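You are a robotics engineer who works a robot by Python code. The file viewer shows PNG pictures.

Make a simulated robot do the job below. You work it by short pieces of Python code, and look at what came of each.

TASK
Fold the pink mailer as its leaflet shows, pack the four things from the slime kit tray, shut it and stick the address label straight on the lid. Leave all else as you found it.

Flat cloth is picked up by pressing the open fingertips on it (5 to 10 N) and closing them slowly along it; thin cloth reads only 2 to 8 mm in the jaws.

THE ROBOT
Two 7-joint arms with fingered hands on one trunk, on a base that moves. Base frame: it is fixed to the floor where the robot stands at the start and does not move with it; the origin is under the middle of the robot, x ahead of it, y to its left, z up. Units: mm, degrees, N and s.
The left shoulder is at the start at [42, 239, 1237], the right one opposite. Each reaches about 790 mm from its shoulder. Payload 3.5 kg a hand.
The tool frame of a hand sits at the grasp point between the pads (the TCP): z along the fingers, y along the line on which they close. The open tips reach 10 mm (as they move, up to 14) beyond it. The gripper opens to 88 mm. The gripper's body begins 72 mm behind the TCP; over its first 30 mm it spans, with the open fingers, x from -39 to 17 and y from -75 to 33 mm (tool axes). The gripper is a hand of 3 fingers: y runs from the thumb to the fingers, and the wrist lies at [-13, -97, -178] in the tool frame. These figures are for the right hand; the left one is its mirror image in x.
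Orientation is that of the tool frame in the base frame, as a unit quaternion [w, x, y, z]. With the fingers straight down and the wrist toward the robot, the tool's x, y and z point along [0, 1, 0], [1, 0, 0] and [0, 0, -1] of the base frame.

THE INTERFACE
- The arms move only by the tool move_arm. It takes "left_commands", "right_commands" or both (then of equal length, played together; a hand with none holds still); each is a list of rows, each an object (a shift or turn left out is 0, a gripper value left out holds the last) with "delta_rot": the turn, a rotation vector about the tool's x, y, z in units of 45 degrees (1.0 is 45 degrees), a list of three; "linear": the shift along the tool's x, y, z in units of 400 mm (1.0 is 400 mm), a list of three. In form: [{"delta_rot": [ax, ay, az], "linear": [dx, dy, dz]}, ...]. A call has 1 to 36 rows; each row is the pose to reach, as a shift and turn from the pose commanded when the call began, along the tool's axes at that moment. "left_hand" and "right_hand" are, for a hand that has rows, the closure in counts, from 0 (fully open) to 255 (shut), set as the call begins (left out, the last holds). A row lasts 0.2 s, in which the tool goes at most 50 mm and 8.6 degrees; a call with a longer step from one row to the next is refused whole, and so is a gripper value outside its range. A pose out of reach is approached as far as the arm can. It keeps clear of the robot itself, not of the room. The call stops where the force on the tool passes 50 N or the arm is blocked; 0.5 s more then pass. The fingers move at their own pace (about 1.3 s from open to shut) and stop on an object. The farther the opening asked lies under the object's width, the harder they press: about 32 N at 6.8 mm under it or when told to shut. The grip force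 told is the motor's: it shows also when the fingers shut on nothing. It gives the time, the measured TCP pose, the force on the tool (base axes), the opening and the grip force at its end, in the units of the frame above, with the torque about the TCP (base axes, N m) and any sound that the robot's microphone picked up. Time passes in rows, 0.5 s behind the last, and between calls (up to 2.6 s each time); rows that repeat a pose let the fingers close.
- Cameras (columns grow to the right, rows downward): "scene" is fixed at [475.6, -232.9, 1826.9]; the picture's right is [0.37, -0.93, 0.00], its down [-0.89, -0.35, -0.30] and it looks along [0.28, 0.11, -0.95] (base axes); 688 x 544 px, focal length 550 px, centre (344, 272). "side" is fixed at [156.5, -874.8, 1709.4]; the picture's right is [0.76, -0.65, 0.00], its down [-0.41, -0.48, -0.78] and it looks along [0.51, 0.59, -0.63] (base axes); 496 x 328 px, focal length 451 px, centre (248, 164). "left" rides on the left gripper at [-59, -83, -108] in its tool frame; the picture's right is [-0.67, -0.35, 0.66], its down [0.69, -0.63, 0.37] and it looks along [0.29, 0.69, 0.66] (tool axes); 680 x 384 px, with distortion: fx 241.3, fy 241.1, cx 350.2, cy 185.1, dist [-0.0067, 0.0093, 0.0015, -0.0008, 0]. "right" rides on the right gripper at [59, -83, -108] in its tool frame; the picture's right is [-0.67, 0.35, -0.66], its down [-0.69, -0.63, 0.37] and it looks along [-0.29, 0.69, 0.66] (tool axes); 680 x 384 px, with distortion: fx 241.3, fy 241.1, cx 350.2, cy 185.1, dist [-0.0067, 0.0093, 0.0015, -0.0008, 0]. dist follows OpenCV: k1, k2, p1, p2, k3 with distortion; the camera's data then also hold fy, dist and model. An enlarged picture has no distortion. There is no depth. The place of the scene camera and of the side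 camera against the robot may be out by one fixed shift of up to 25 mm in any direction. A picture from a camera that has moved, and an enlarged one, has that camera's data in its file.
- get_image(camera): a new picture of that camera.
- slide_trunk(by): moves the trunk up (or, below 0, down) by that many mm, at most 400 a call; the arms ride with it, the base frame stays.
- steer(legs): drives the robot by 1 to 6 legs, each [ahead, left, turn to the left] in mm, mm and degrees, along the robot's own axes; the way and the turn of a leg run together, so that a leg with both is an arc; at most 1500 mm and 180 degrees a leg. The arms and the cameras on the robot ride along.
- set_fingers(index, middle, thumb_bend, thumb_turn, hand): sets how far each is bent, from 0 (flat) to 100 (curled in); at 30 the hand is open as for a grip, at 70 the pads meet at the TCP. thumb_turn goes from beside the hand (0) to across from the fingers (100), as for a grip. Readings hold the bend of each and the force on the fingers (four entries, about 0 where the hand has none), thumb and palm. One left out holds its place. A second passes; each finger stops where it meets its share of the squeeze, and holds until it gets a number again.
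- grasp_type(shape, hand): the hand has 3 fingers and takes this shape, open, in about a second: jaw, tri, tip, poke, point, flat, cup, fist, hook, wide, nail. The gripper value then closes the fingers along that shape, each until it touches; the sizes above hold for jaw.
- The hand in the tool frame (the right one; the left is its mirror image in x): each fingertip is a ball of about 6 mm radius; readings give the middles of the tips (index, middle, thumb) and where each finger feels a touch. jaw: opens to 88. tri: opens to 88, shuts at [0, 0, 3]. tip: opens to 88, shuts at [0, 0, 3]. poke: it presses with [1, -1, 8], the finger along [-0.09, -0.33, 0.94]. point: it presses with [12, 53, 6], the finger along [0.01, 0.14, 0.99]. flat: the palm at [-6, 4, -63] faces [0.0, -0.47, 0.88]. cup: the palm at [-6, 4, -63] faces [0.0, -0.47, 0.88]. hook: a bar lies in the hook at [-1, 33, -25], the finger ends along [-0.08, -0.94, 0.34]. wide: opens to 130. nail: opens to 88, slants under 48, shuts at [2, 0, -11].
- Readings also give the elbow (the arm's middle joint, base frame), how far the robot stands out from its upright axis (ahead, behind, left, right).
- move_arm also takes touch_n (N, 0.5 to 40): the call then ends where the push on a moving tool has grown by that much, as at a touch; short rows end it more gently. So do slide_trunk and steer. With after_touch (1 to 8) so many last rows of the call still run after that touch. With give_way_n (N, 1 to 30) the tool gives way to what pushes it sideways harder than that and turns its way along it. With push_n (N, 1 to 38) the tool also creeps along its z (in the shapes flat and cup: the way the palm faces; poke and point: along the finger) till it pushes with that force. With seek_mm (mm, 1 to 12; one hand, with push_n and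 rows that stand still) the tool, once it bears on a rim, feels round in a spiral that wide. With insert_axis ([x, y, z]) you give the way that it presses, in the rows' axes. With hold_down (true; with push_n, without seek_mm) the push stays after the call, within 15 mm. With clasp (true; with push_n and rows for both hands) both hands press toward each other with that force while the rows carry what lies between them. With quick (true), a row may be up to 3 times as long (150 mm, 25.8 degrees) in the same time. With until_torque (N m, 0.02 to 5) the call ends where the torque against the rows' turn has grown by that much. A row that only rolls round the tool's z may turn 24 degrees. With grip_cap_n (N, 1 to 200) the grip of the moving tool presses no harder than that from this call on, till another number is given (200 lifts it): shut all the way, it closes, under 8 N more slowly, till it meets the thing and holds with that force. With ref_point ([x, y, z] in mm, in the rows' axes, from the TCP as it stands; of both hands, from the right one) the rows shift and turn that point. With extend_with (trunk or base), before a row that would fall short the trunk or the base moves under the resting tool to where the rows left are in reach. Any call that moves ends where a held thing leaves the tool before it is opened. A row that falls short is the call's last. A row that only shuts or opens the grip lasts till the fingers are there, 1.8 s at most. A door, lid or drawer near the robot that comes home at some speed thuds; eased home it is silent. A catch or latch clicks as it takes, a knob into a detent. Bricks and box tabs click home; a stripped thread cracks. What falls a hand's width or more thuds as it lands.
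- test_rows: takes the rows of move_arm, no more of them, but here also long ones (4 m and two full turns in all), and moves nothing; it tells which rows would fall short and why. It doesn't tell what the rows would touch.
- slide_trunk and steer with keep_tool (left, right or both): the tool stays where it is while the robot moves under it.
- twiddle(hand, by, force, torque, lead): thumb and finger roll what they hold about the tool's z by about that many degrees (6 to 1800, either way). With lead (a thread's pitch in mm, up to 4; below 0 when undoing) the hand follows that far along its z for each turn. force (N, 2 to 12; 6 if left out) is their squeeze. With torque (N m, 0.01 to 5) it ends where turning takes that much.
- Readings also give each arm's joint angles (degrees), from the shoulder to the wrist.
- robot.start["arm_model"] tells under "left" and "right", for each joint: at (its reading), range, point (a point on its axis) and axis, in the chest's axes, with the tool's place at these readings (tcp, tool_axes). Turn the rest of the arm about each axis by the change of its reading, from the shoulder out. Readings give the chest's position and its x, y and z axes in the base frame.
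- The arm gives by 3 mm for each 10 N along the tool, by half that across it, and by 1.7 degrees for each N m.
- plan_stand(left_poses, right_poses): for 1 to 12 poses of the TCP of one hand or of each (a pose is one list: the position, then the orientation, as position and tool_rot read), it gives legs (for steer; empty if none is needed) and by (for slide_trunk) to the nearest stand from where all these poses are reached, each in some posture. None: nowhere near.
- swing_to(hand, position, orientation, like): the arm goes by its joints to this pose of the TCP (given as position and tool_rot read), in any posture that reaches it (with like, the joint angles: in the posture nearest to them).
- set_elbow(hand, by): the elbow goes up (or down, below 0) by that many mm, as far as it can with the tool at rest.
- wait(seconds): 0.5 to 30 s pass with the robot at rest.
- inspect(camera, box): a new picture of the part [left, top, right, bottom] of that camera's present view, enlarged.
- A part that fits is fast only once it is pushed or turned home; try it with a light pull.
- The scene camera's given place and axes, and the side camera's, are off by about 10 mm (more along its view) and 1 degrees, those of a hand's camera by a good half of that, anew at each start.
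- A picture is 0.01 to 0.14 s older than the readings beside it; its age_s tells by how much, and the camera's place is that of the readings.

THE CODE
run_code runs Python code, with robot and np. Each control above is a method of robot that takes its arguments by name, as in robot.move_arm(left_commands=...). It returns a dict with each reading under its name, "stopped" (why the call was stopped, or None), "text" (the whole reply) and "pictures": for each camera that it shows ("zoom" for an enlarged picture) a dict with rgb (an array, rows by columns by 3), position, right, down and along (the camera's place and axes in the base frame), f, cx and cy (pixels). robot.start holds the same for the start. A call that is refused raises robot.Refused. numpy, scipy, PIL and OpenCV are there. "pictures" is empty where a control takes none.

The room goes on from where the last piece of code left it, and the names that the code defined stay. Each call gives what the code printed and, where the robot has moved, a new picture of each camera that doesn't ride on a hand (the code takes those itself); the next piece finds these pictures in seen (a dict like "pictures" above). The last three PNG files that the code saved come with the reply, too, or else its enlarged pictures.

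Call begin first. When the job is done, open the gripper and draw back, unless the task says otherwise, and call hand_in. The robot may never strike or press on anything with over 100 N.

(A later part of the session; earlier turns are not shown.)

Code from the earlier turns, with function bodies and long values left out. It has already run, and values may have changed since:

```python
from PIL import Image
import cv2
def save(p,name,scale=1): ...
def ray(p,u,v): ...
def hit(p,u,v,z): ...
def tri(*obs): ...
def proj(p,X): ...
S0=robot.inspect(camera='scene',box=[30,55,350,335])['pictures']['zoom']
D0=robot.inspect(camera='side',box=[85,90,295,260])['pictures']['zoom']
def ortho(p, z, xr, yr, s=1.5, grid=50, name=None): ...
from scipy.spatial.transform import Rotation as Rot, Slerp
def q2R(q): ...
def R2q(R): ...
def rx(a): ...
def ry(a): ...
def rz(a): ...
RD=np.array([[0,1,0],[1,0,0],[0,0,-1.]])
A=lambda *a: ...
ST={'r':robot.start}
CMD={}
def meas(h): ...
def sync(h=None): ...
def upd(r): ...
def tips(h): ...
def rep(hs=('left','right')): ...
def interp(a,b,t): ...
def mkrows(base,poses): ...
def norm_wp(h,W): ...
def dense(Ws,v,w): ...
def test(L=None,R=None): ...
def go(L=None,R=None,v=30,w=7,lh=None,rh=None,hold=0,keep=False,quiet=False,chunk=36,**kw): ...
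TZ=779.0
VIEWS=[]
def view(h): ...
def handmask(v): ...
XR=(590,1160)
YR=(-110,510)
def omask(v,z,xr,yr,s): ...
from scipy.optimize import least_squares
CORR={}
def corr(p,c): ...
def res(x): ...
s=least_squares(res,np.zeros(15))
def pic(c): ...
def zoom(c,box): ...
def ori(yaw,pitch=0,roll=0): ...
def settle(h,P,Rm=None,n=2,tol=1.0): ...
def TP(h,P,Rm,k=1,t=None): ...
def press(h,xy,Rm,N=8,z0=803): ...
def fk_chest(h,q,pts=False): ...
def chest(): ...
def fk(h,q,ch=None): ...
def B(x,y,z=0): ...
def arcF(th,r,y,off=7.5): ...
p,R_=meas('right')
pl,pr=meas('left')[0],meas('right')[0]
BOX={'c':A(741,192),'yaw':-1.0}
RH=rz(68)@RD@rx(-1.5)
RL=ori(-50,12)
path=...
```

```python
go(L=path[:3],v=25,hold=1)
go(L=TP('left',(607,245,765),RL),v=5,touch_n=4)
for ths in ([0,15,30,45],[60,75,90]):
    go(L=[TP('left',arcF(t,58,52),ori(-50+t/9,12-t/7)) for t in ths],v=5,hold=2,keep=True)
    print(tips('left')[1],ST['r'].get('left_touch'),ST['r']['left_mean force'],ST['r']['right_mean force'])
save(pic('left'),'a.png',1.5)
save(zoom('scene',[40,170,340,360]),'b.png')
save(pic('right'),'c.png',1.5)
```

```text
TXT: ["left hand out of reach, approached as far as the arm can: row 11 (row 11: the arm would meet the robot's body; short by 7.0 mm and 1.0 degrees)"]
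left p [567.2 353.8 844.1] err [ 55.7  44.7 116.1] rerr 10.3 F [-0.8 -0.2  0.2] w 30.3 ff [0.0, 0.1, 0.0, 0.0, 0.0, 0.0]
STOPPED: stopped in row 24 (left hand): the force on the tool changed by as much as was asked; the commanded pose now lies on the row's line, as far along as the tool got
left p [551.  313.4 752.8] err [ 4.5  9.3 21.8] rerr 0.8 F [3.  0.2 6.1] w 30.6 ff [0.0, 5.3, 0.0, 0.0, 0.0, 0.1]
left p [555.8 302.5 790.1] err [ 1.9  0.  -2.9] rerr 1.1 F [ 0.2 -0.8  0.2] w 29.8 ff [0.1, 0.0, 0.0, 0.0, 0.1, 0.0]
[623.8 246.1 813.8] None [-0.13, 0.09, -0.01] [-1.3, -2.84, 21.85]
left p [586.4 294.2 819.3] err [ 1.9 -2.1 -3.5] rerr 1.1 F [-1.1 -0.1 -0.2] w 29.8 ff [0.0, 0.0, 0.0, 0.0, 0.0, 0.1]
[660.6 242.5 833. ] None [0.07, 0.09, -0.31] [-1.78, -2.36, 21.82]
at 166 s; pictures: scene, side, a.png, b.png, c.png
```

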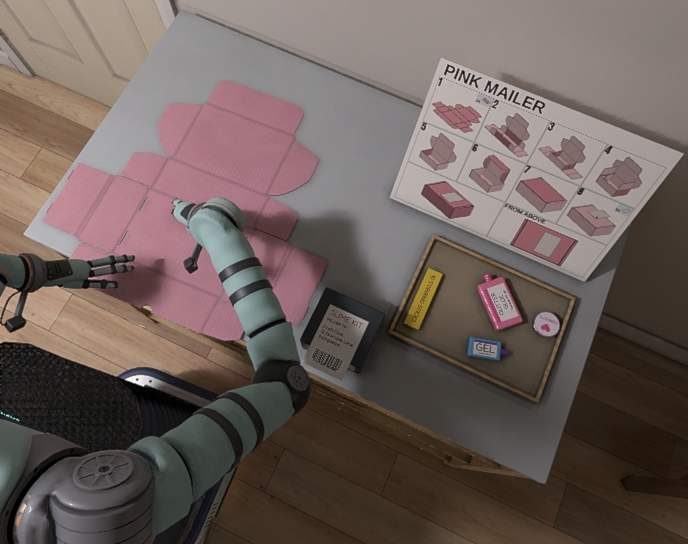

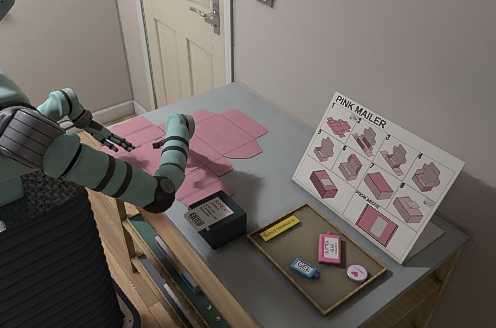

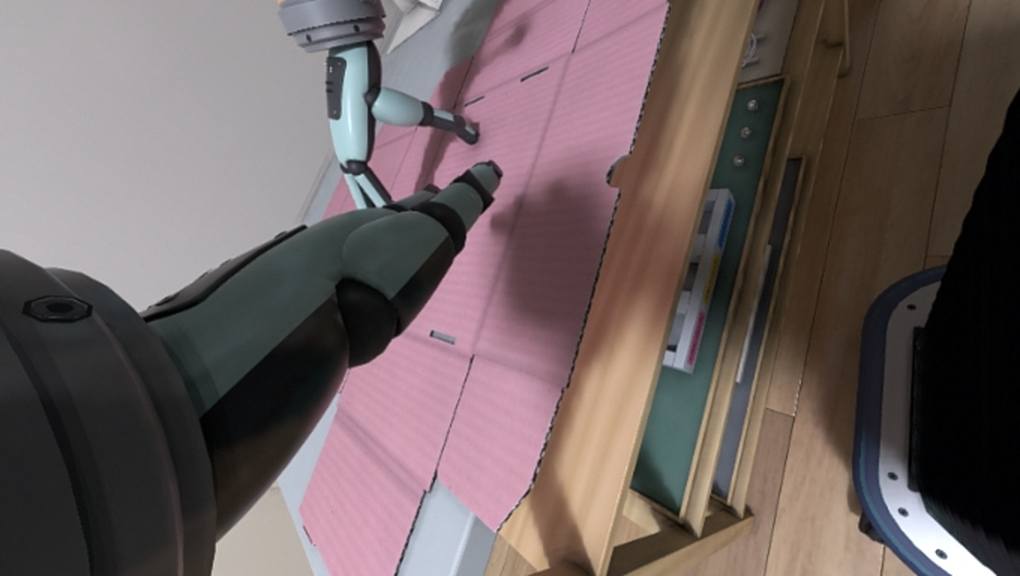

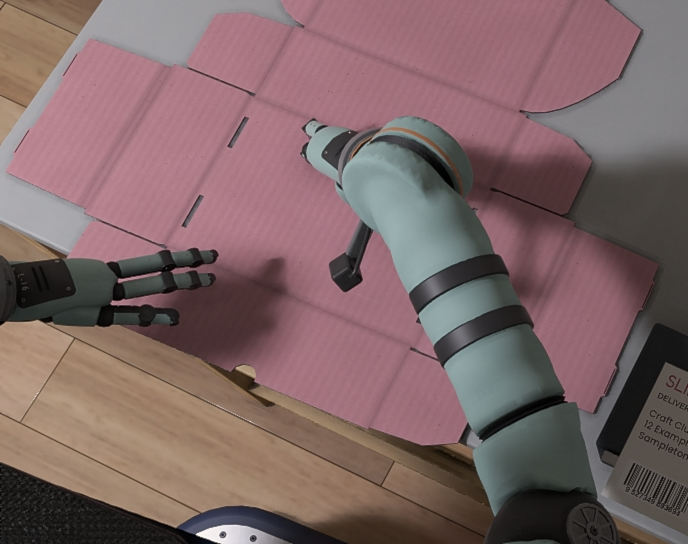

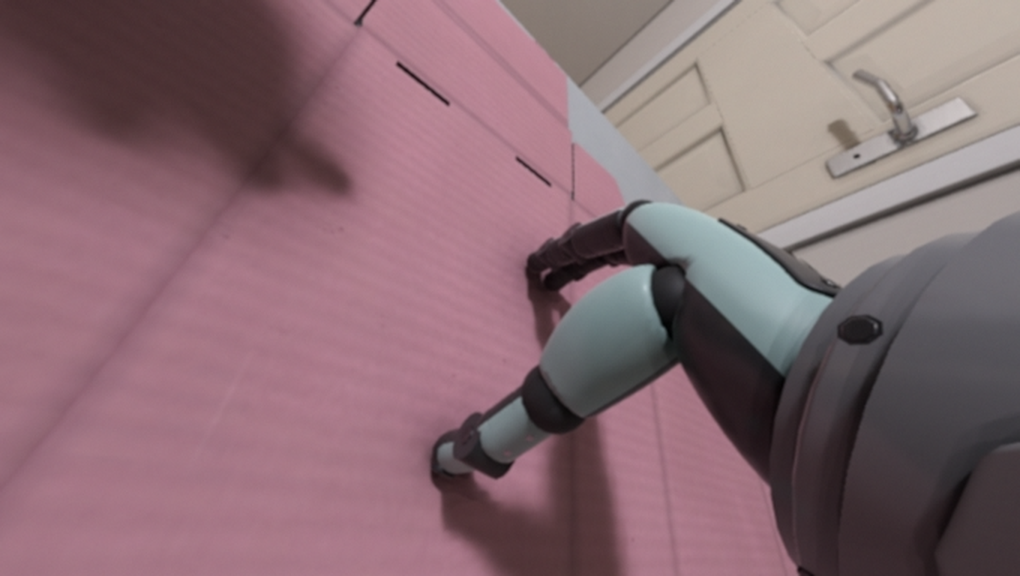

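```python
class Short(Exception): pass
def go(L=None,R=None,v=30,w=7,lh=None,rh=None,hold=0,keep=False,quiet=False,chunk=36,soft=False,**kw):
    Ws={}
    for h,W in (('left',L),('right',R)):
        if W is not None:
            Ws[h]=norm_wp(h,W)
            if not keep and np.linalg.norm(ST['r'][h+'_contact_force'])<2.0 and max(ST['r'][h+'_finger forces'])<0.6: sync(h)
    D=dense(Ws,v,w)
    for h in D: D[h]+=[D[h][-1]]*hold
    n=len(next(iter(D.values())))
    for s in range(0,n,chunk):
        a=dict(kw)
        for h in D:
            a[h+'_commands']=mkrows(CMD[h],D[h][s:s+chunk])
        if lh is not None and 'left' in D: a['left_hand']=int(lh)
        if rh is not None and 'right' in D: a['right_hand']=int(rh)
        r=upd(robot.move_arm(**a))
        for h in D: CMD[h]=D[h][s:s+chunk][-1]
        extra=[l for l in r['text'].split('\n') if not any(l.startswith(x) for x in ('left_','right_','time','trunk travel','robot x','stands','chest','left joints allow','right joints allow','stopped in'))]
        if extra: print('TXT:',extra)
        short=any('out of reach' in l for l in extra)
        if r['stopped'] or 'push_n' in kw or short:
            if not quiet or short: rep(list(D))
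            for h in D: sync(h)
            if short and not soft: raise Short('fell short')
            if r['stopped'] and not soft and 'as much as was asked' not in r['stopped']: raise Short(r['stopped'])
            if r['stopped'] or short: return r
    if not quiet and 'push_n' not in kw: rep(list(D))
    return r
def drive(dx,dy,dth=0,**kw):
    r=upd(robot.steer(legs=[[dx,dy,dth]],**kw)); sync(); print(r['robot x, y, heading'],r['stopped'],r['stands out']); return r
def trunk(by,**kw):
    r=upd(robot.slide_trunk(by=by,**kw)); sync(); print(r['chest position'],r['stopped']); return r
sync()
go(R=meas('right')[0]+A(0,0,40),L=meas('left')[0]+A(20,30,40),quiet=True)
drive(-70,0)
go(R=[(A(765,175,830),RH),(A(765,175,815),RH)],quiet=True)
press('right',(765,175),RH,22)
RL=ori(-50,12)
path=[TP('left',(572,255,840),RL),TP('left',(572,250,762),RL),TP('left',(605,245,765),RL)]
test(L=path)
go(L=path[:2],v=25,hold=1)
go(L=TP('left',(607,245,765),RL),v=5,touch_n=4)
print(tips('left'))
save(zoom('scene',[40,170,340,360]),'b.png')
```

```text
[205.3, 218.3, -0.3] None [530.0, 237.0, 367.0, 425.0]
right p [766.5 174.9 789.1] err [ 0.6  1.2 -3.2] rerr 0.9 F [-2.2 -3.3 23.2] w 85.5 ff [0.1, 15.3, 0.1, 0.0, 7.1, 0.0]
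every row is in reach
left fingertips at the last pose, as now bent (base frame): [[585.0, 240.0, 768.0], [606.0, 245.0, 765.0], [544.0, 252.0, 779.0]]
left p [511.6 310.1 723.3] err [ 0.3  1.4 -3.5] rerr 0.3 F [0.6 0.2 0.5] w 29.8 ff [0.1, 0.1, 0.0, 0.0, 0.0, 0.0]
left p [547.5 303.2 733. ] err [ 1.2 -0.5  3.2] rerr 0.2 F [-0.5 -1.4 -0.7] w 29.8 ff [0.1, 0.8, 0.0, 0.0, 0.0, 0.0]
[[588.7 239.2 770.5]
 [609.9 245.2 769.1]
 [546.4 252.1 782.3]]
at 182 s; pictures: scene, side, b.png
```

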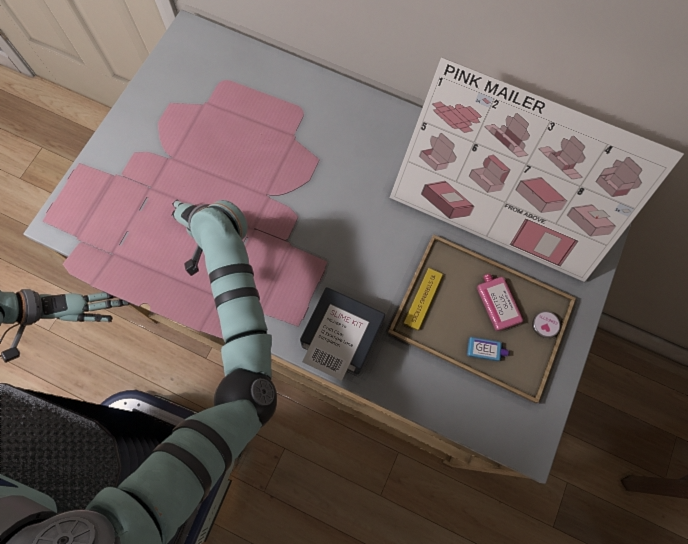

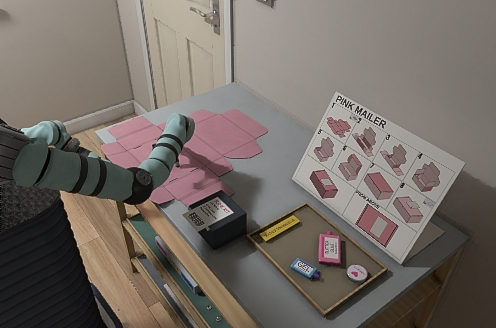

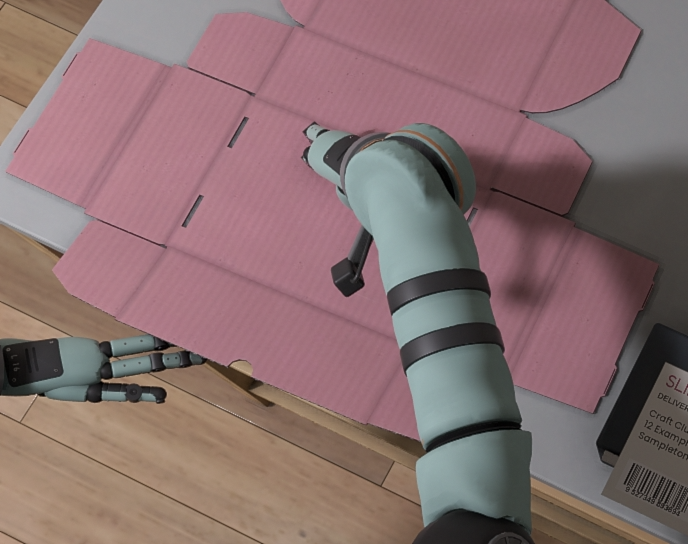

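```python
for ths in ([3,15,30,45],[60,75,90]):
    go(L=[TP('left',arcF(t,56,52),ori(-50+t/9,12-t/7)) for t in ths],v=5,hold=2,keep=True)
    print(tips('left')[1],ST['r'].get('left_touch'),ST['r']['left_mean force'],ST['r']['right_mean force'])
save(pic('left'),'a.png',1.5)
save(zoom('scene',[40,170,340,360]),'b.png')
save(pic('right'),'c.png',1.5)
```

```text
left p [553.8 298.9 791. ] err [ 1.8 -2.2  3.1] rerr 0.5 F [-3.1 -1.6 -1.6] w 29.6 ff [0.0, 3.9, 0.0, 0.0, 0.0, 0.1]
[624.3 250.3 811.8] [None, [18.4, 76.5, -31.9], None] [-2.12, -0.33, -1.72] [3.04, -2.01, 22.49]
left p [584.8 288.6 827.1] err [1.8 0.1 2.9] rerr 0.5 F [-3.7 -0.2 -2.1] w 29.2 ff [0.0, 3.1, 0.0, 0.1, 0.0, 0.0]
[651.1 228.8 845.2] [None, [-1.5, 95.6, -16.7], None] [-2.3, 0.55, -0.31] [1.59, -0.3, 22.47]
at 190 s; pictures: scene, side, a.png, b.png, c.png
```

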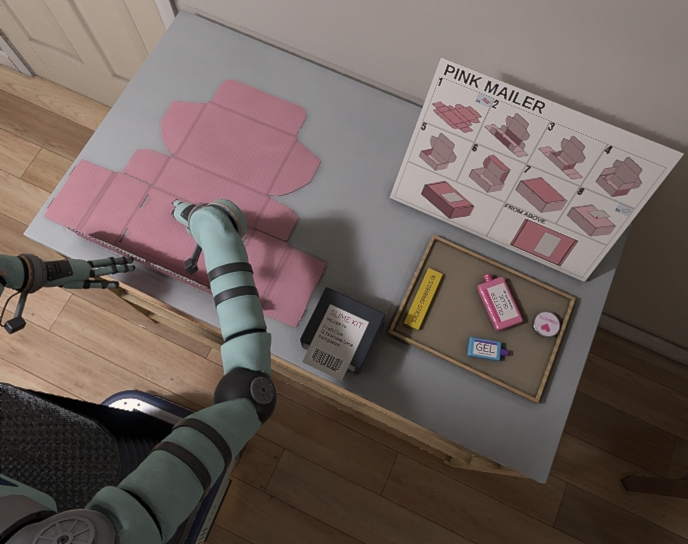

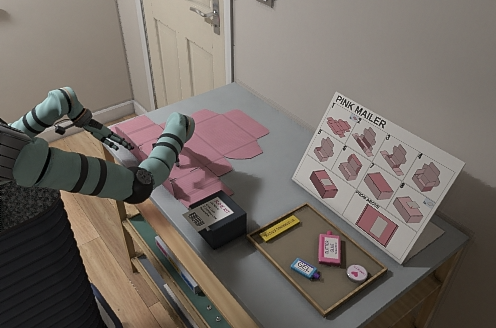

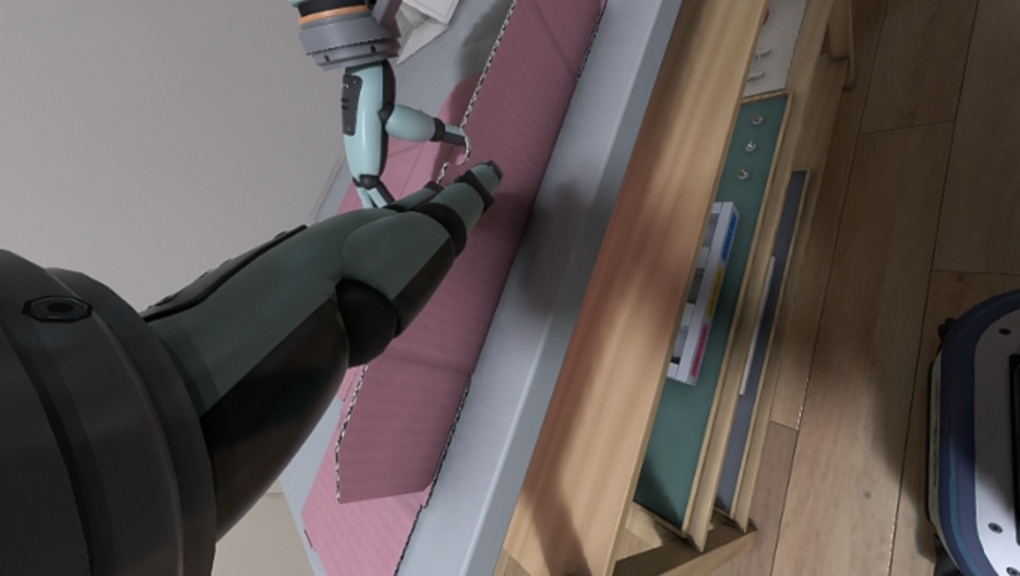

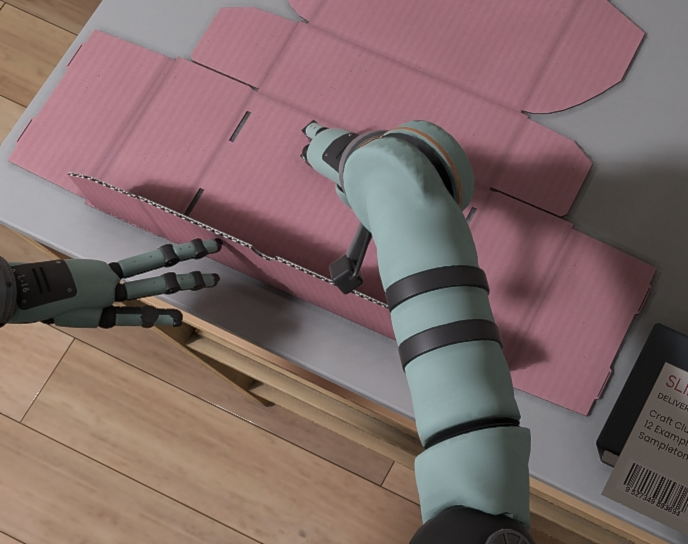

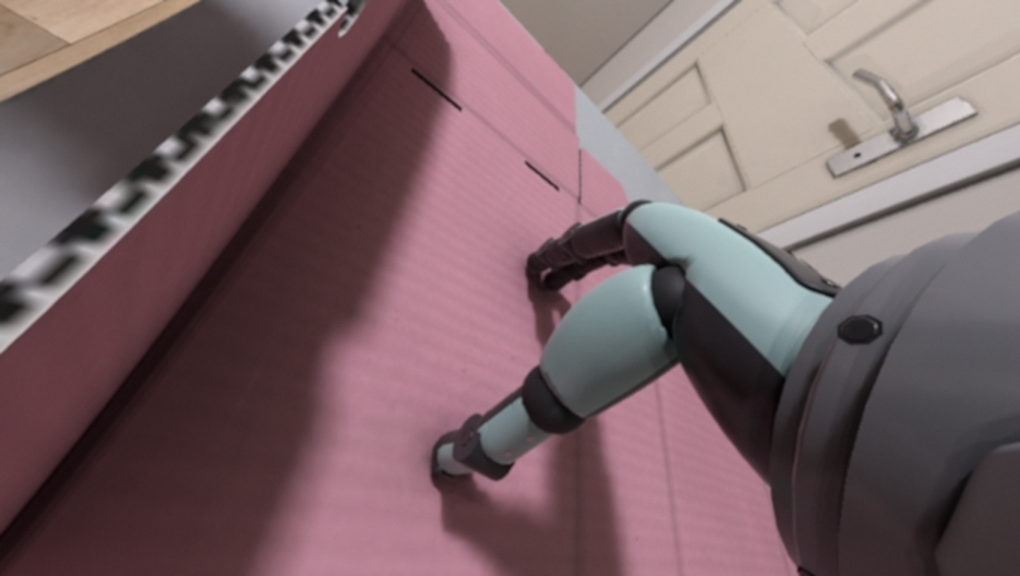

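```python
go(L=[TP('left',arcF(95,52,58),ori(-35,-5)),TP('left',arcF(110,52,60),ori(-30,-10)),TP('left',arcF(125,52,62),ori(-28,-15)),TP('left',arcF(140,54,62),ori(-28,-20))],v=5,hold=3,keep=True)
print(tips('left')[1],ST['r'].get('left_touch'),ST['r']['left_mean force'],ST['r']['right_mean force'])
save(zoom('scene',[40,170,340,360]),'a.png')
V1=pic('left')
go(L=[TP('left',arcF(120,52,62),ori(-28,-15)),TP('left',arcF(100,54,62),ori(-30,-10)),TP('left',arcF(70,60,62),ori(-35,0)),TP('left',B(-150,70,50),ori(-40,0))],v=8,hold=2,keep=True)
V2=pic('left')
Image.fromarray(np.vstack([V1['rgb'],V2['rgb']]).astype(np.uint8)).save('c.png')
save(zoom('scene',[40,170,340,360]),'b.png')
```

```text
left p [631.8 301.2 842.9] err [ 7.1  1.8 10.1] rerr 3.2 F [ 7.1  4.3 12.6] w 30.3 ff [0.0, 21.2, 0.0, 0.0, 0.0, 0.0]
[722.1 264.6 837.5] [None, [5.0, 99.9, -23.1], None] [4.14, 4.29, 12.33] [1.49, -0.86, 22.42]
left p [518.2 318.3 810.7] err [ 2.9 -1.5  5.4] rerr 0.4 F [-0.7  1.1 -0.8] w 30.5 ff [0.0, 0.0, 0.1, 0.1, 0.0, 0.0]
at 200 s; pictures: scene, side, a.png, c.png, b.png
```

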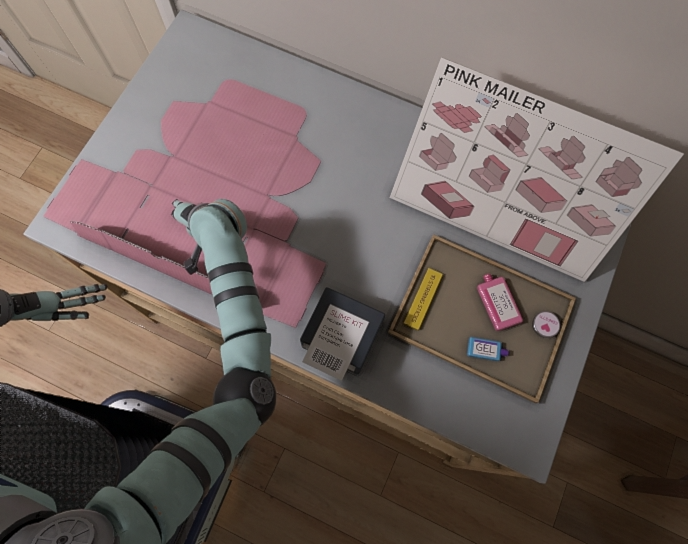

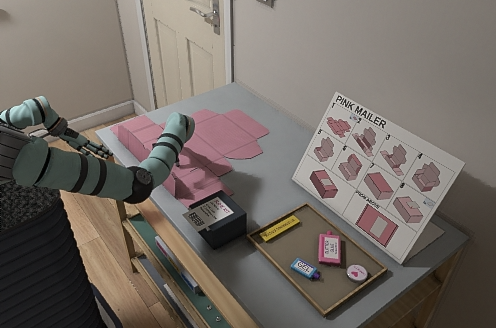

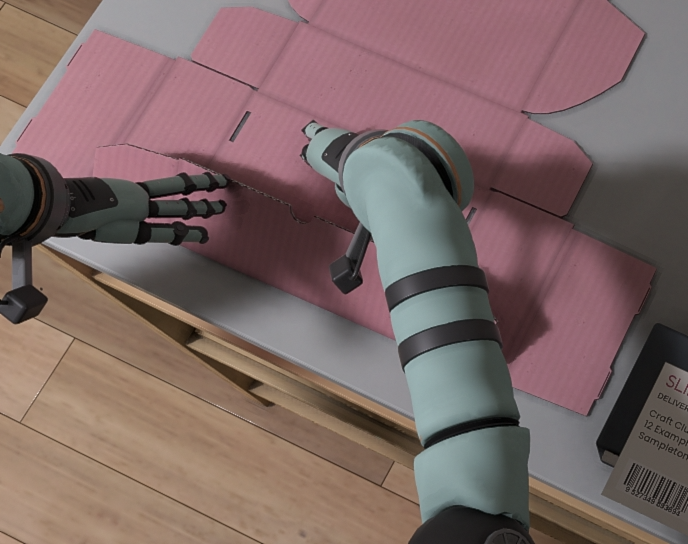

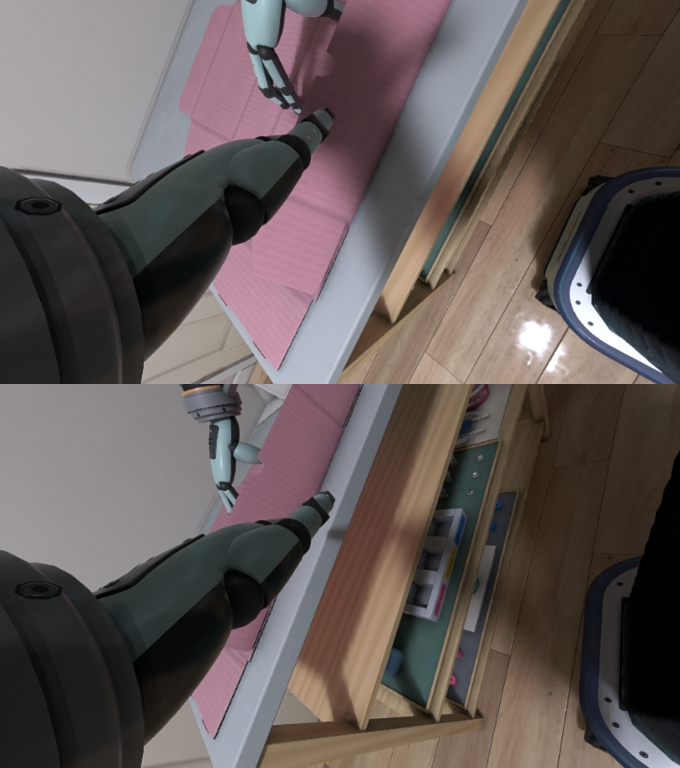

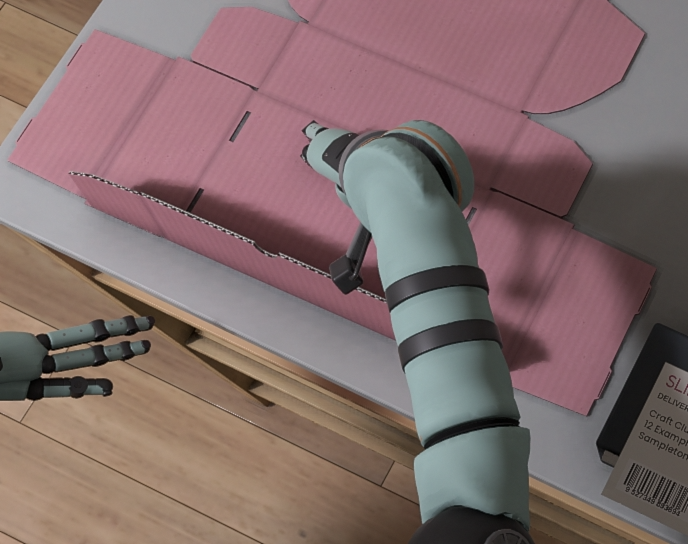

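```python
def projd(p,X):
    X=np.atleast_2d(np.array(X,float));d=X-np.array(p['position']);z=d@np.array(p['along']);a=d@np.array(p['right'])/z;b=d@np.array(p['down'])/z
    if p.get('dist') is not None:
        k1,k2,p1,p2,k3=p['dist'];r2=a*a+b*b;k=1+k1*r2+k2*r2*r2
        a,b=a*k+2*p1*a*b+p2*(r2+2*a*a),b*k+p1*(r2+2*b*b)+2*p2*a*b
    return np.stack([p['cx']+p['f']*a,p['cy']+p.get('fy',p['f'])*b],-1)
def pink(o):
    o=o.astype(np.float32);f=(o[...,0]-o[...,1]);m=cv2.GaussianBlur(cv2.dilate(o[...,0],np.ones((15,15))),(0,0),4)
    return np.clip(f/(m+5),0,.3)
S0c=corr(S0,CORR['scene']);D0c=corr(D0,CORR['side']);sc=3
T=pink(ortho(S0c,781,XR,YR,sc,0))
FE=[(806,307),(725,306),(807,84.5),(728,83.5),(691,472),(833,474),(842,-82),(702,-81),(617,197),(900,380),(902,10),(1030,373),(1036,24),(1130,295),(1130,102),(918,315),(918,78),(688,382),(694,4),(841,385),(846,5),(640,5),(1062,302),(1062,93)]
OBS=[]
cams=[('scene',S0,S0c)]+[('side',D0,D0c)]+[(v['hand'],v,v) for v in VIEWS]
for ci,(nm,raw,pc) in enumerate(cams):
    O=pink(ortho(pc,781,XR,YR,sc,0));M=omask(pc,781,XR,YR,sc) if nm in('left','right') else np.ones(O.shape,bool)
    for fi,(x,y) in enumerate(FE):
        r0=int((XR[1]-x)*sc);c0=int((YR[1]-y)*sc);h=20*sc if fi<4 else 13*sc;s_=9*sc
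        if r0-h-s_<0 or r0+h+s_>O.shape[0] or c0-h-s_<0 or c0+h+s_>O.shape[1]: continue
        if not M[r0-h-s_:r0+h+s_,c0-h-s_:c0+h+s_].all(): continue
        rr=cv2.matchTemplate(O[r0-h-s_:r0+h+s_,c0-h-s_:c0+h+s_],T[r0-h:r0+h,c0-h:c0+h],cv2.TM_CCOEFF_NORMED)
        _,mx,_,loc=cv2.minMaxLoc(rr)
        if mx<(0.55 if fi<4 else 0.85) or min(loc)==0 or max(loc)==2*s_: continue
        X=A(x-(loc[1]-s_)/sc,y-(loc[0]-s_)/sc,781)
        OBS.append((ci,fi,projd(pc,X)[0],np.linalg.norm(X-pc['position'])/pc['f']))
print(len(OBS),[sum(o[0]==i for o in OBS) for i in range(10)])
def corrh(p,c):
    Rc=np.array([p['right'],p['down'],p['along']]).T
    return corr(p,np.r_[Rc@c[:3],Rc@c[3:]])
def unpack(x):
    cs=[]
    for nm,raw,pc in cams:
        cs.append(corr(raw,x[:6]) if nm=='scene' else corr(raw,x[6:12]) if nm=='side' else corrh(raw,x[15:21]) if nm=='left' else corrh(raw,x[21:27]))
    return cs,x[27:].reshape(-1,2)
def res(x):
    cs,P=unpack(x);out=[]
    for ci,fi,uv,mmpp in OBS: out+=list((projd(cs[ci],[*P[fi],781])[0]-uv)*mmpp/max(0.7,mmpp*0.5))
    out+=list((x[:3]-x[12:15])/20)+list((x[6:9]-x[12:15])/20)+list(x[12:15]/15)+list(x[3:6]/.017)+list(x[9:12]/.017)
    out+=list(x[15:18]/5)+list(x[18:21]/.009)+list(x[21:24]/5)+list(x[24:27]/.009)+list((P-np.array(FE)).ravel()/20)
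    return np.array(out)
x0=np.r_[s.x,np.zeros(12),np.array(FE,float).ravel()]
s2=least_squares(res,x0,loss='soft_l1',x_scale=np.r_[[1,1,1,.001,.001,.001]*2,1,1,1,[1,1,1,.001,.001,.001]*2,np.ones(2*len(FE))])
x=s2.x
for a in (0,6,15,21): print(x[a:a+3],np.degrees(x[a+3:a+6]).round(2).tolist())
f=s2.fun[:2*len(OBS)];print('rms',np.sqrt((f**2).mean()),np.median(abs(f)))
print((unpack(x)[1]-np.array(FE)).T)
ortho(corr(S0,x[:6]),781,XR,YR,2,50,'a.png');
```

```text
138 [24, 21, 11, 10, 14, 11, 10, 10, 16, 11]
[  1.3   8.6 -13.9] [-1.3, -1.05, -0.31]
[13.7 -3.4 -5.8] [-0.13, -0.46, -0.24]
[ 2.7 -0.1 -2.5] [-0.19, -0.47, -0.63]
[ 2.4  2.1 -6.9] [0.07, -0.01, -0.33]
rms 0.7692376798369533 0.32881797977590765
[[-0.7 -2.2  1.5 -0.2 -3.8 -1.7  4.3  0.2 -3.   0.4  4.8  4.1  8.9  7.8 10.7  1.7  4.8 -3.1 -0.3 -1.   3.5 -1.6  5.4  8.7]
 [-1.1 -2.1 -3.3 -3.7 -2.6 -0.6 -5.9 -6.5 -3.6  0.  -3.7  1.6 -2.3  2.1 -0.1  0.7 -2.2 -2.3 -5.  -0.6 -4.1 -5.4  1.5 -0.9]]
at 200 s; pictures: a.png
```

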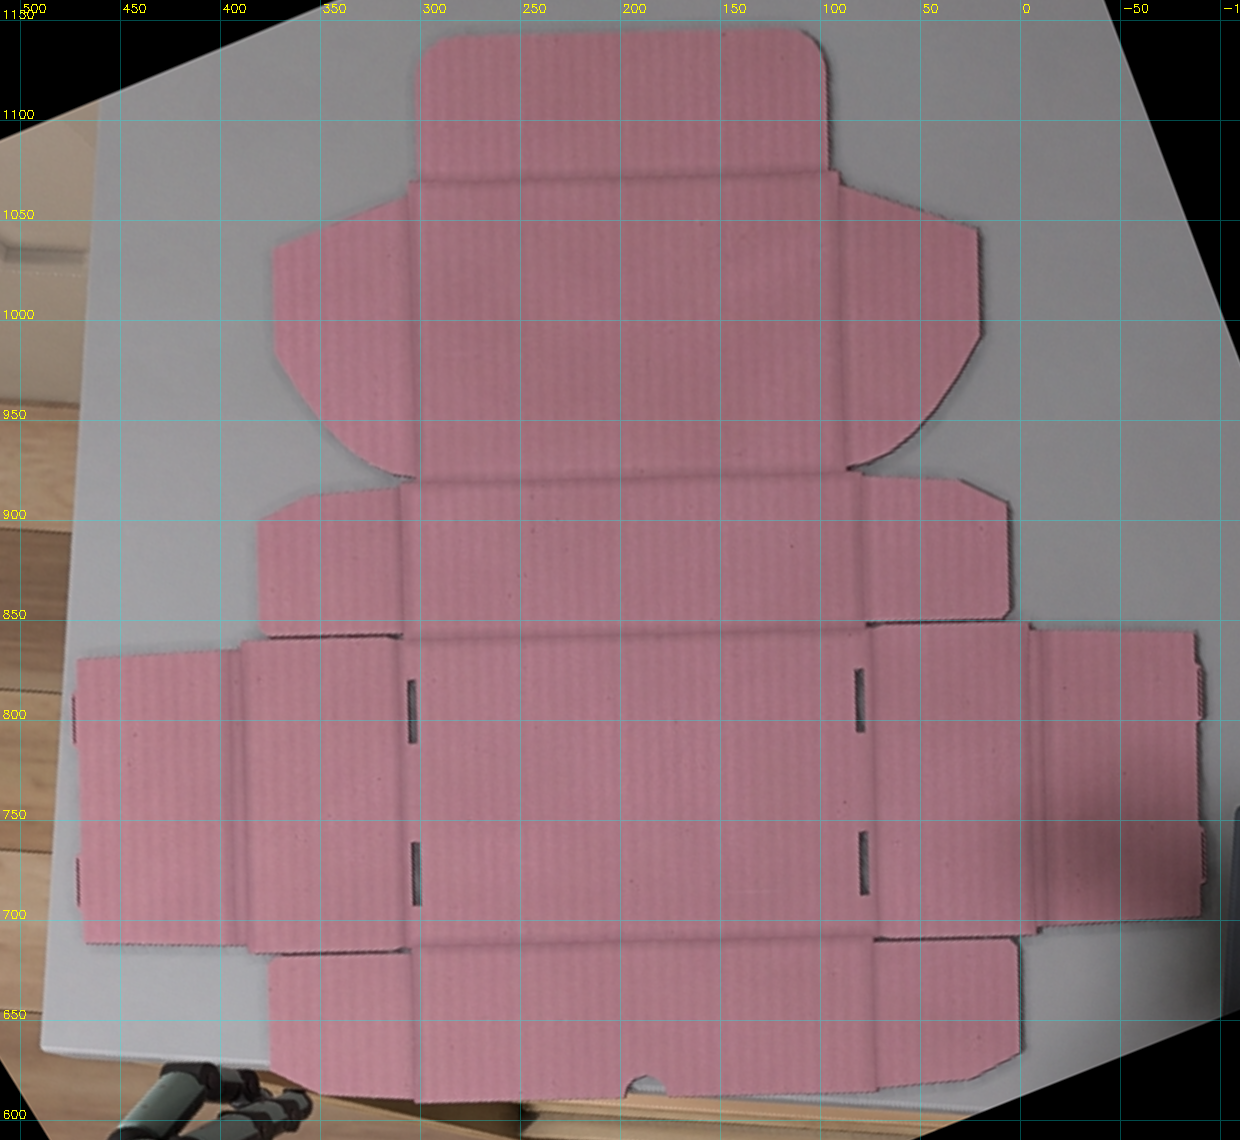

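```python
CORR={'scene':x[:6].copy(),'side':x[6:12].copy(),'left':x[15:21].copy(),'right':x[21:27].copy()}
def fixcam(c,p): return corr(p,CORR[c]) if c in('scene','side') else corrh(p,CORR[c])
def pic(c): return fixcam(c,robot.get_image(camera=c)['pictures'][c])
def zoom(c,box): return fixcam(c,robot.inspect(camera=c,box=[int(x) for x in box])['pictures']['zoom'])
# flat layout, x forward, y left ; hinge: (point, axis such that + folds up)
def sym(pts,s): return [(a,b*s) for a,b in pts]
PAN={'base':(None,None,None,[(-77,-118),(77,-118),(77,118),(-77,118)]),
 'F':('base',(-77,0),(0,1),[(-77,-116),(-155,-116),(-155,-10),(-145,0),(-155,10),(-155,116),(-77,116)]),
 'K':('base',(77,0),(0,-1),[(77,-116),(155.5,-116),(155.5,116),(77,116)]),
 'lid':('K',(155.5,0),(0,-1),[(155.5,-107),(305.5,-107),(305.5,107),(155.5,107)]),
 'tuck':('lid',(305.5,0),(0,-1),[(305.5,-104),(362,-104),(374,-99),(379,-87),(379,87),(374,99),(362,104),(305.5,104)])}
for nm,s_ in (('L',1),('R',-1)):
    PAN['F'+nm]=('F',(0,116*s_),(s_,0),sym([(-79,116),(-79,184),(-83,188),(-137,188),(-150,165),(-153,116)],s_))
    PAN['K'+nm]=('K',(0,116*s_),(s_,0),sym([(79,116),(79,184),(83,188),(138,188),(151,165),(154,116)],s_))
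    PAN['W'+nm]=('lid',(0,107*s_),(s_,0),sym([(157,107),(163,127),(180,150),(200,165),(222,177),(275,177),(299,107)],s_))
    PAN['O'+nm]=('base',(0,118*s_),(s_,0),sym([(-78,118),(-78,198),(78,198),(78,118)],s_))
    PAN['S'+nm]=('O'+nm,(0,198*s_),(s_,0),sym([(-75,198),(-75,205),(75,205),(75,198)],s_))
    PAN['I'+nm]=('S'+nm,(0,205*s_),(s_,0),sym([(-74,205),(-71,280),(-55,280),(-53,283),(-28,283),(-26,280),(26,280),(28,283),(53,283),(55,280),(71,280),(74,205)],s_))
ANG={k:0. for k in PAN}
def panT(k,ang=None,box=None):
    ang=ang or ANG;box=box or BOX
    par,pt,ax,_=PAN[k]
    if par is None: return rz(box['yaw'])@box.get('tilt',np.eye(3)),A(*box['c'],TZ+1+box.get('dz',0))
    Rp,tp=panT(par,ang,box);Rh=Rot.from_rotvec(A(*ax,0)*np.radians(ang[k])).as_matrix();p=A(*pt,0)
    return Rp@Rh,Rp@(p-Rh@p)+tp
def PP(k,x,y,n=0,box=None,**kw):
    a=dict(ANG);a.update(kw);Rm,t=panT(k,a,box);return Rm@A(x,y,n)+t
def overlay(p,name=None,s=1.5,ang=None,box=None,col=(0,255,0),only=None):
    im=cv2.resize(np.ascontiguousarray(p['rgb']).astype(np.uint8),None,fx=s,fy=s,interpolation=cv2.INTER_CUBIC);ov=im.copy()
    polys=[(k,PAN[k][3]) for k in PAN if only is None or k in only]+[('base',[(a*40.5-15.5,b*111.7-2),(a*40.5+15.5,b*111.7-2),(a*40.5+15.5,b*111.7+2),(a*40.5-15.5,b*111.7+2)]) for a in(1,-1) for b in (1,-1)]
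    for k,pl in polys:
        Rm,t=panT(k,ang,box);P=np.array([Rm@A(a,b,0)+t for a,b in pl+[pl[0]]])
        for i in range(len(P)-1):
            Q=np.linspace(P[i],P[i+1],8)
            if ((Q-p['position'])@p['along']).min()<30: continue
            uv=projd(p,Q)*s-.5
            if abs(uv).max()>4000: continue
            cv2.polylines(ov,[(uv*8).astype(np.int32)],False,col,1,cv2.LINE_AA,3)
    im=cv2.addWeighted(im,.45,ov,.55,0)
    if name: Image.fromarray(im).save(name)
    return im
def fit(obs,keys=(),pose=True):
    # obs: (pic, panel, x, y, u, v)
    def un(z):
        b=dict(BOX);a=dict(ANG)
        if pose: b['c']=z[:2];b['yaw']=z[2]
        for i,k in enumerate(keys): a[k]=z[3+i]
        return b,a
    def rs(z):
        b,a=un(z);o=[]
        for p,k,x_,y_,u,v in obs:
            Rm,t=panT(k,a,b);X=Rm@A(x_,y_,0)+t;o+=list((projd(p,X)[0]-A(u,v))*np.linalg.norm(X-p['position'])/p['f'])
        return np.r_[o,(z-z0)*.002]
    z0=np.r_[BOX['c'],BOX['yaw'],[ANG[k] for k in keys]]
    s_=least_squares(rs,z0);b,a=un(s_.x);BOX.update(b);ANG.update(a)
    print('box',BOX['c'],'yaw %.1f'%BOX['yaw'],{k:round(ANG[k],1) for k in keys},'res',s_.fun[:2*len(obs)])
BOX={'c':A(742,191),'yaw':-2.2};ANG['F']=85
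Z=zoom('scene',[30,55,350,345]);overlay(Z,'a.png');
```

```text
at 202 s; pictures: a.png
```

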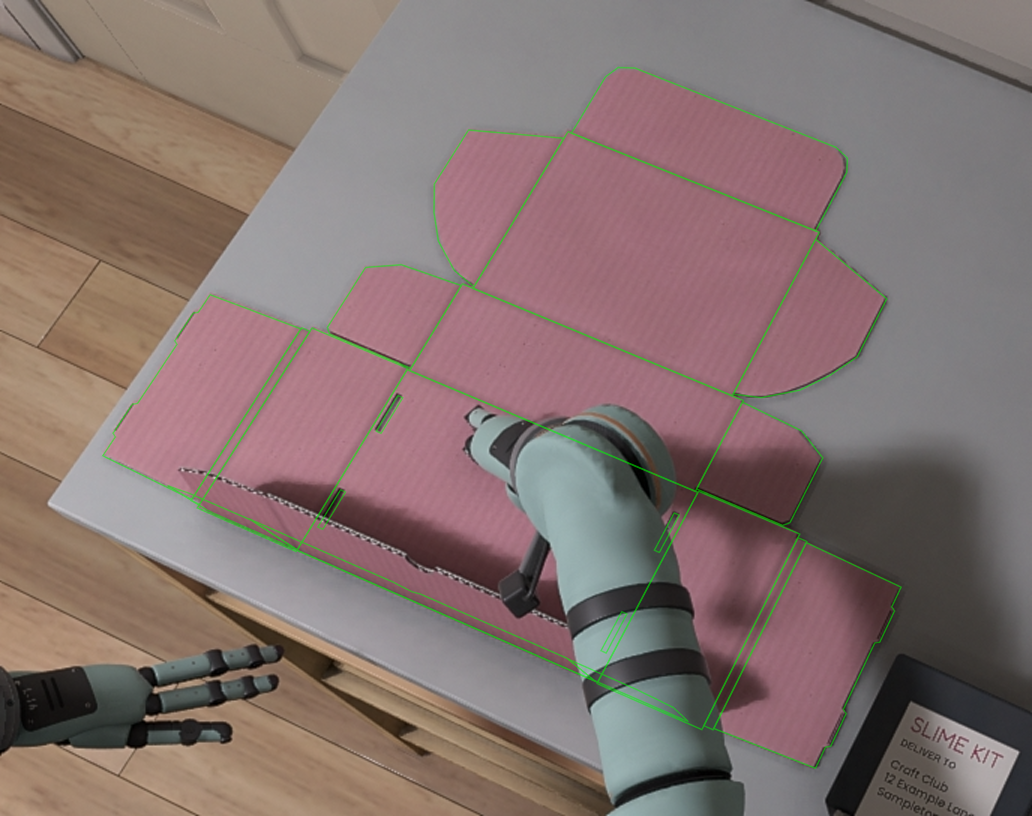

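```python
def ob(p,k,x_,y_,u,v,s=1.5): return (p,k,x_,y_,u/s,v/s)
fit([ob(Z,'F',-155,10,407,556),ob(Z,'F',-155,-10,437,570),ob(Z,'FL',-137,188,178,468)],['F'],pose=False)
overlay(Z,'a.png');
overlay(pic('left'),'b.png');
```

```text
box [742. 191.] yaw -2.2 {'F': np.float64(98.8)} res [ 0.6  1.  -1.3 -0.5  1.6  0. ]
at 204 s; pictures: a.png, b.png
```

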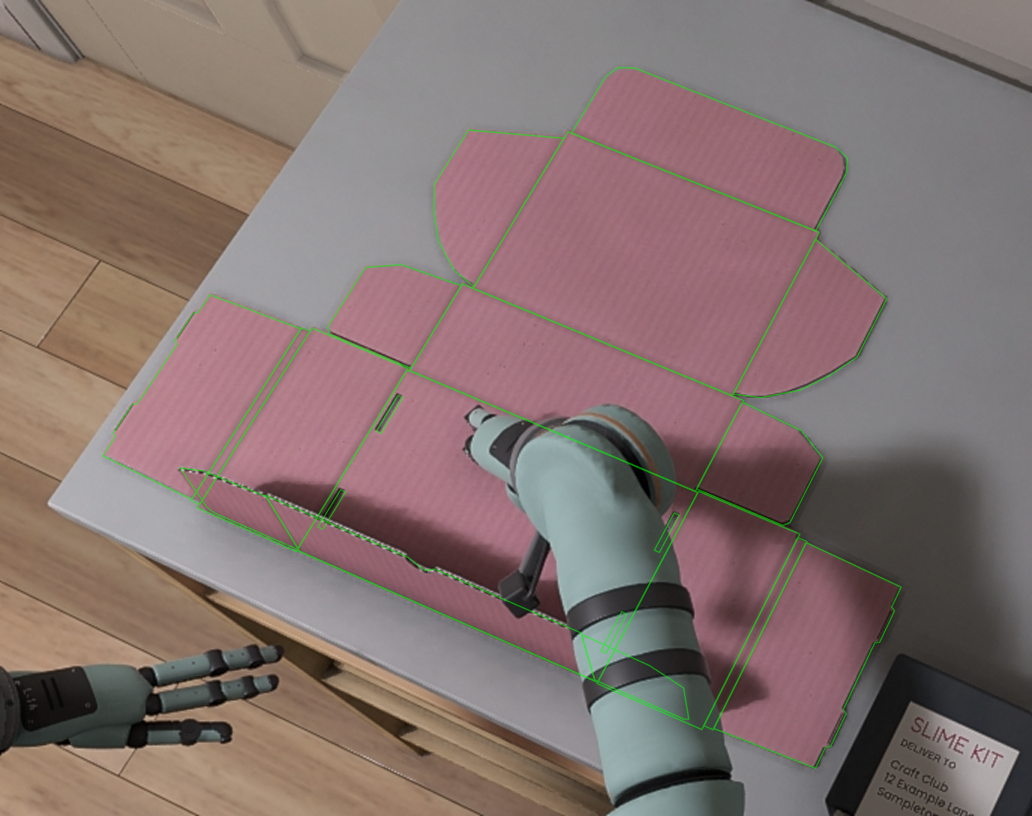

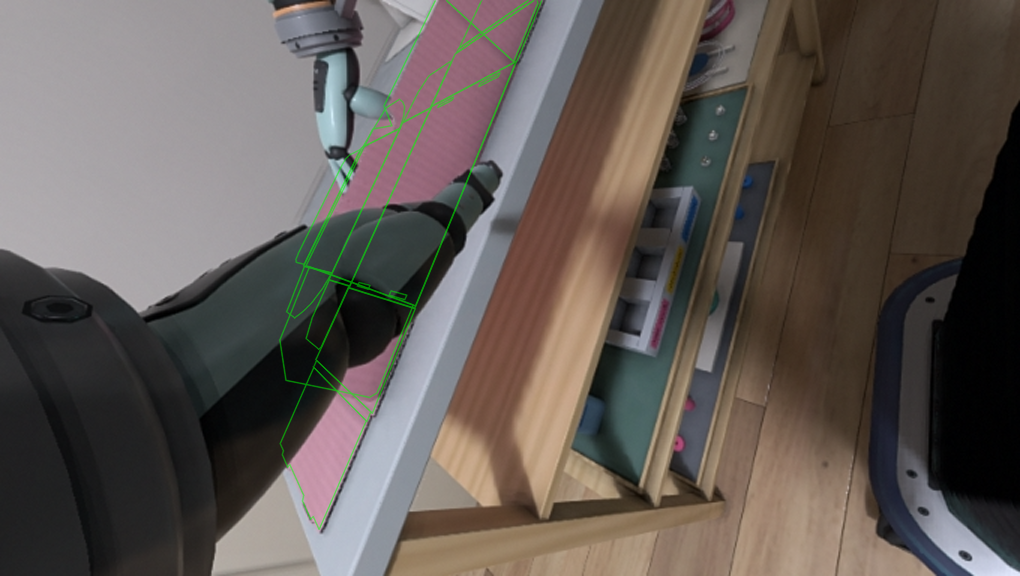

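```python
def B(x,y,z=0): return A(*BOX['c'],TZ)+rz(BOX['yaw'])@A(x,y,z)
def Rb(): return rz(BOX['yaw'])
def frame(z,y):
    z=np.array(z,float);z/=np.linalg.norm(z);y=np.array(y,float);y-=z*(y@z);y/=np.linalg.norm(y);return np.array([np.cross(y,z),y,z]).T
sync()
go(R=[meas('right')[0]+A(0,0,30),A(765,160,920)],L=[(A(600,430,900),ori(-40,0))],quiet=True)
go(R=(A(700,120,940),ori(10)),quiet=True)
drive(85,0)
upd(robot.grasp_type(shape='jaw',hand='left'))
def sideL(phi,dn=15,fw=10):
    z=rz(fw)@A(0,-np.cos(np.radians(dn)),-np.sin(np.radians(dn)))
    return frame(z,(np.sin(np.radians(phi)),0,-np.cos(np.radians(phi))))
print(ST['r']['left_joint angles'])
test(L=[(A(780,470,900),sideL(90)),(A(880,430,830),sideL(80)),(A(880,300,820),sideL(80)),(A(860,300,850),sideL(80)),(A(810,300,860),sideL(90)),(A(770,300,845),sideL(90))]);
```

```text
[292.0, 216.0, -0.2] None [562.0, 246.0, 538.0, 451.0]
[15.7, 49.5, -10.2, 132.6, 82.8, -94.6, 34.8]
every row is in reach
left fingertips at the last pose, as now bent (base frame): [[818.0, 303.0, 851.0], [824.0, 308.0, 838.0], [727.0, 288.0, 850.0]]
at 215 s; pictures: scene, side
```

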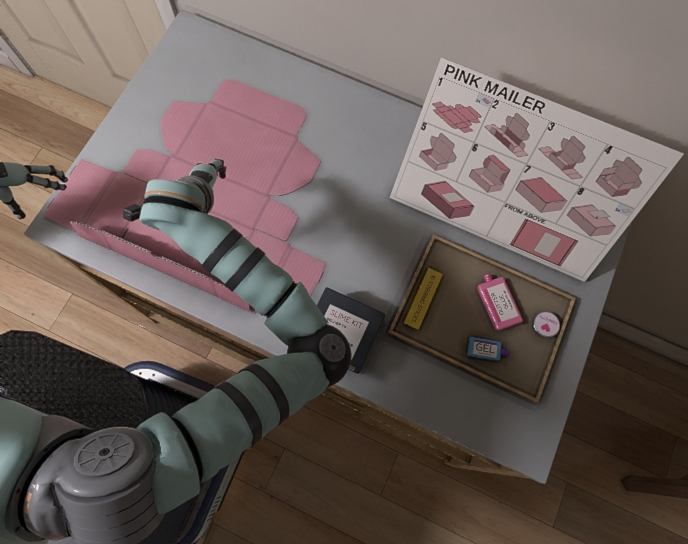

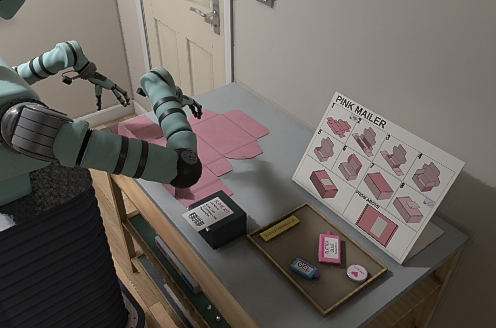

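```python
D=pic('side');print(hit(D,137,112,0),hit(D,70,135,0))
upd(robot.set_fingers(hand='left',index=50,middle=50,thumb_bend=30,thumb_turn=97))
go(L=[(A(790,520,900),sideL(90))],hold=1)
print(ST['r']['left_joint angles'],ST['r']['left_elbow'])
G=PP('F',-133,60);print(G)
RG=ori(BOX['yaw'],-6)
go(R=[(G+A(8,0,70),RG)],rh=110,hold=3)
settle('right',G+A(7,0,60),RG)
overlay(pic('right'),'a.png');overlay(pic('left'),'b.png');
```

```text
[1358.1 1673.3    0. ] [ 881.2 1707.3    0. ]
left p [787.4 518.  900.9] err [-2.6 -2.   0.9] rerr 0.3 F [ 0.2 -0.1  0. ] w 76.2 ff [0.0, 0.0, 0.1, 0.0, 0.0, 0.0]
[8.0, 30.2, 15.5, 92.5, 116.6, -65.2, 27.2] [384.8, 610.2, 905.7]
[676.  253.6 835.3]
right p [685.2 254.9 905.4] err [1.2 1.3 0.1] rerr 0.3 F [0.4 0.2 1. ] w 50.0 ff [0.0, 0.1, 0.0, 0.1, 0.1, 0.0]
at 222 s; pictures: scene, side, a.png, b.png
```

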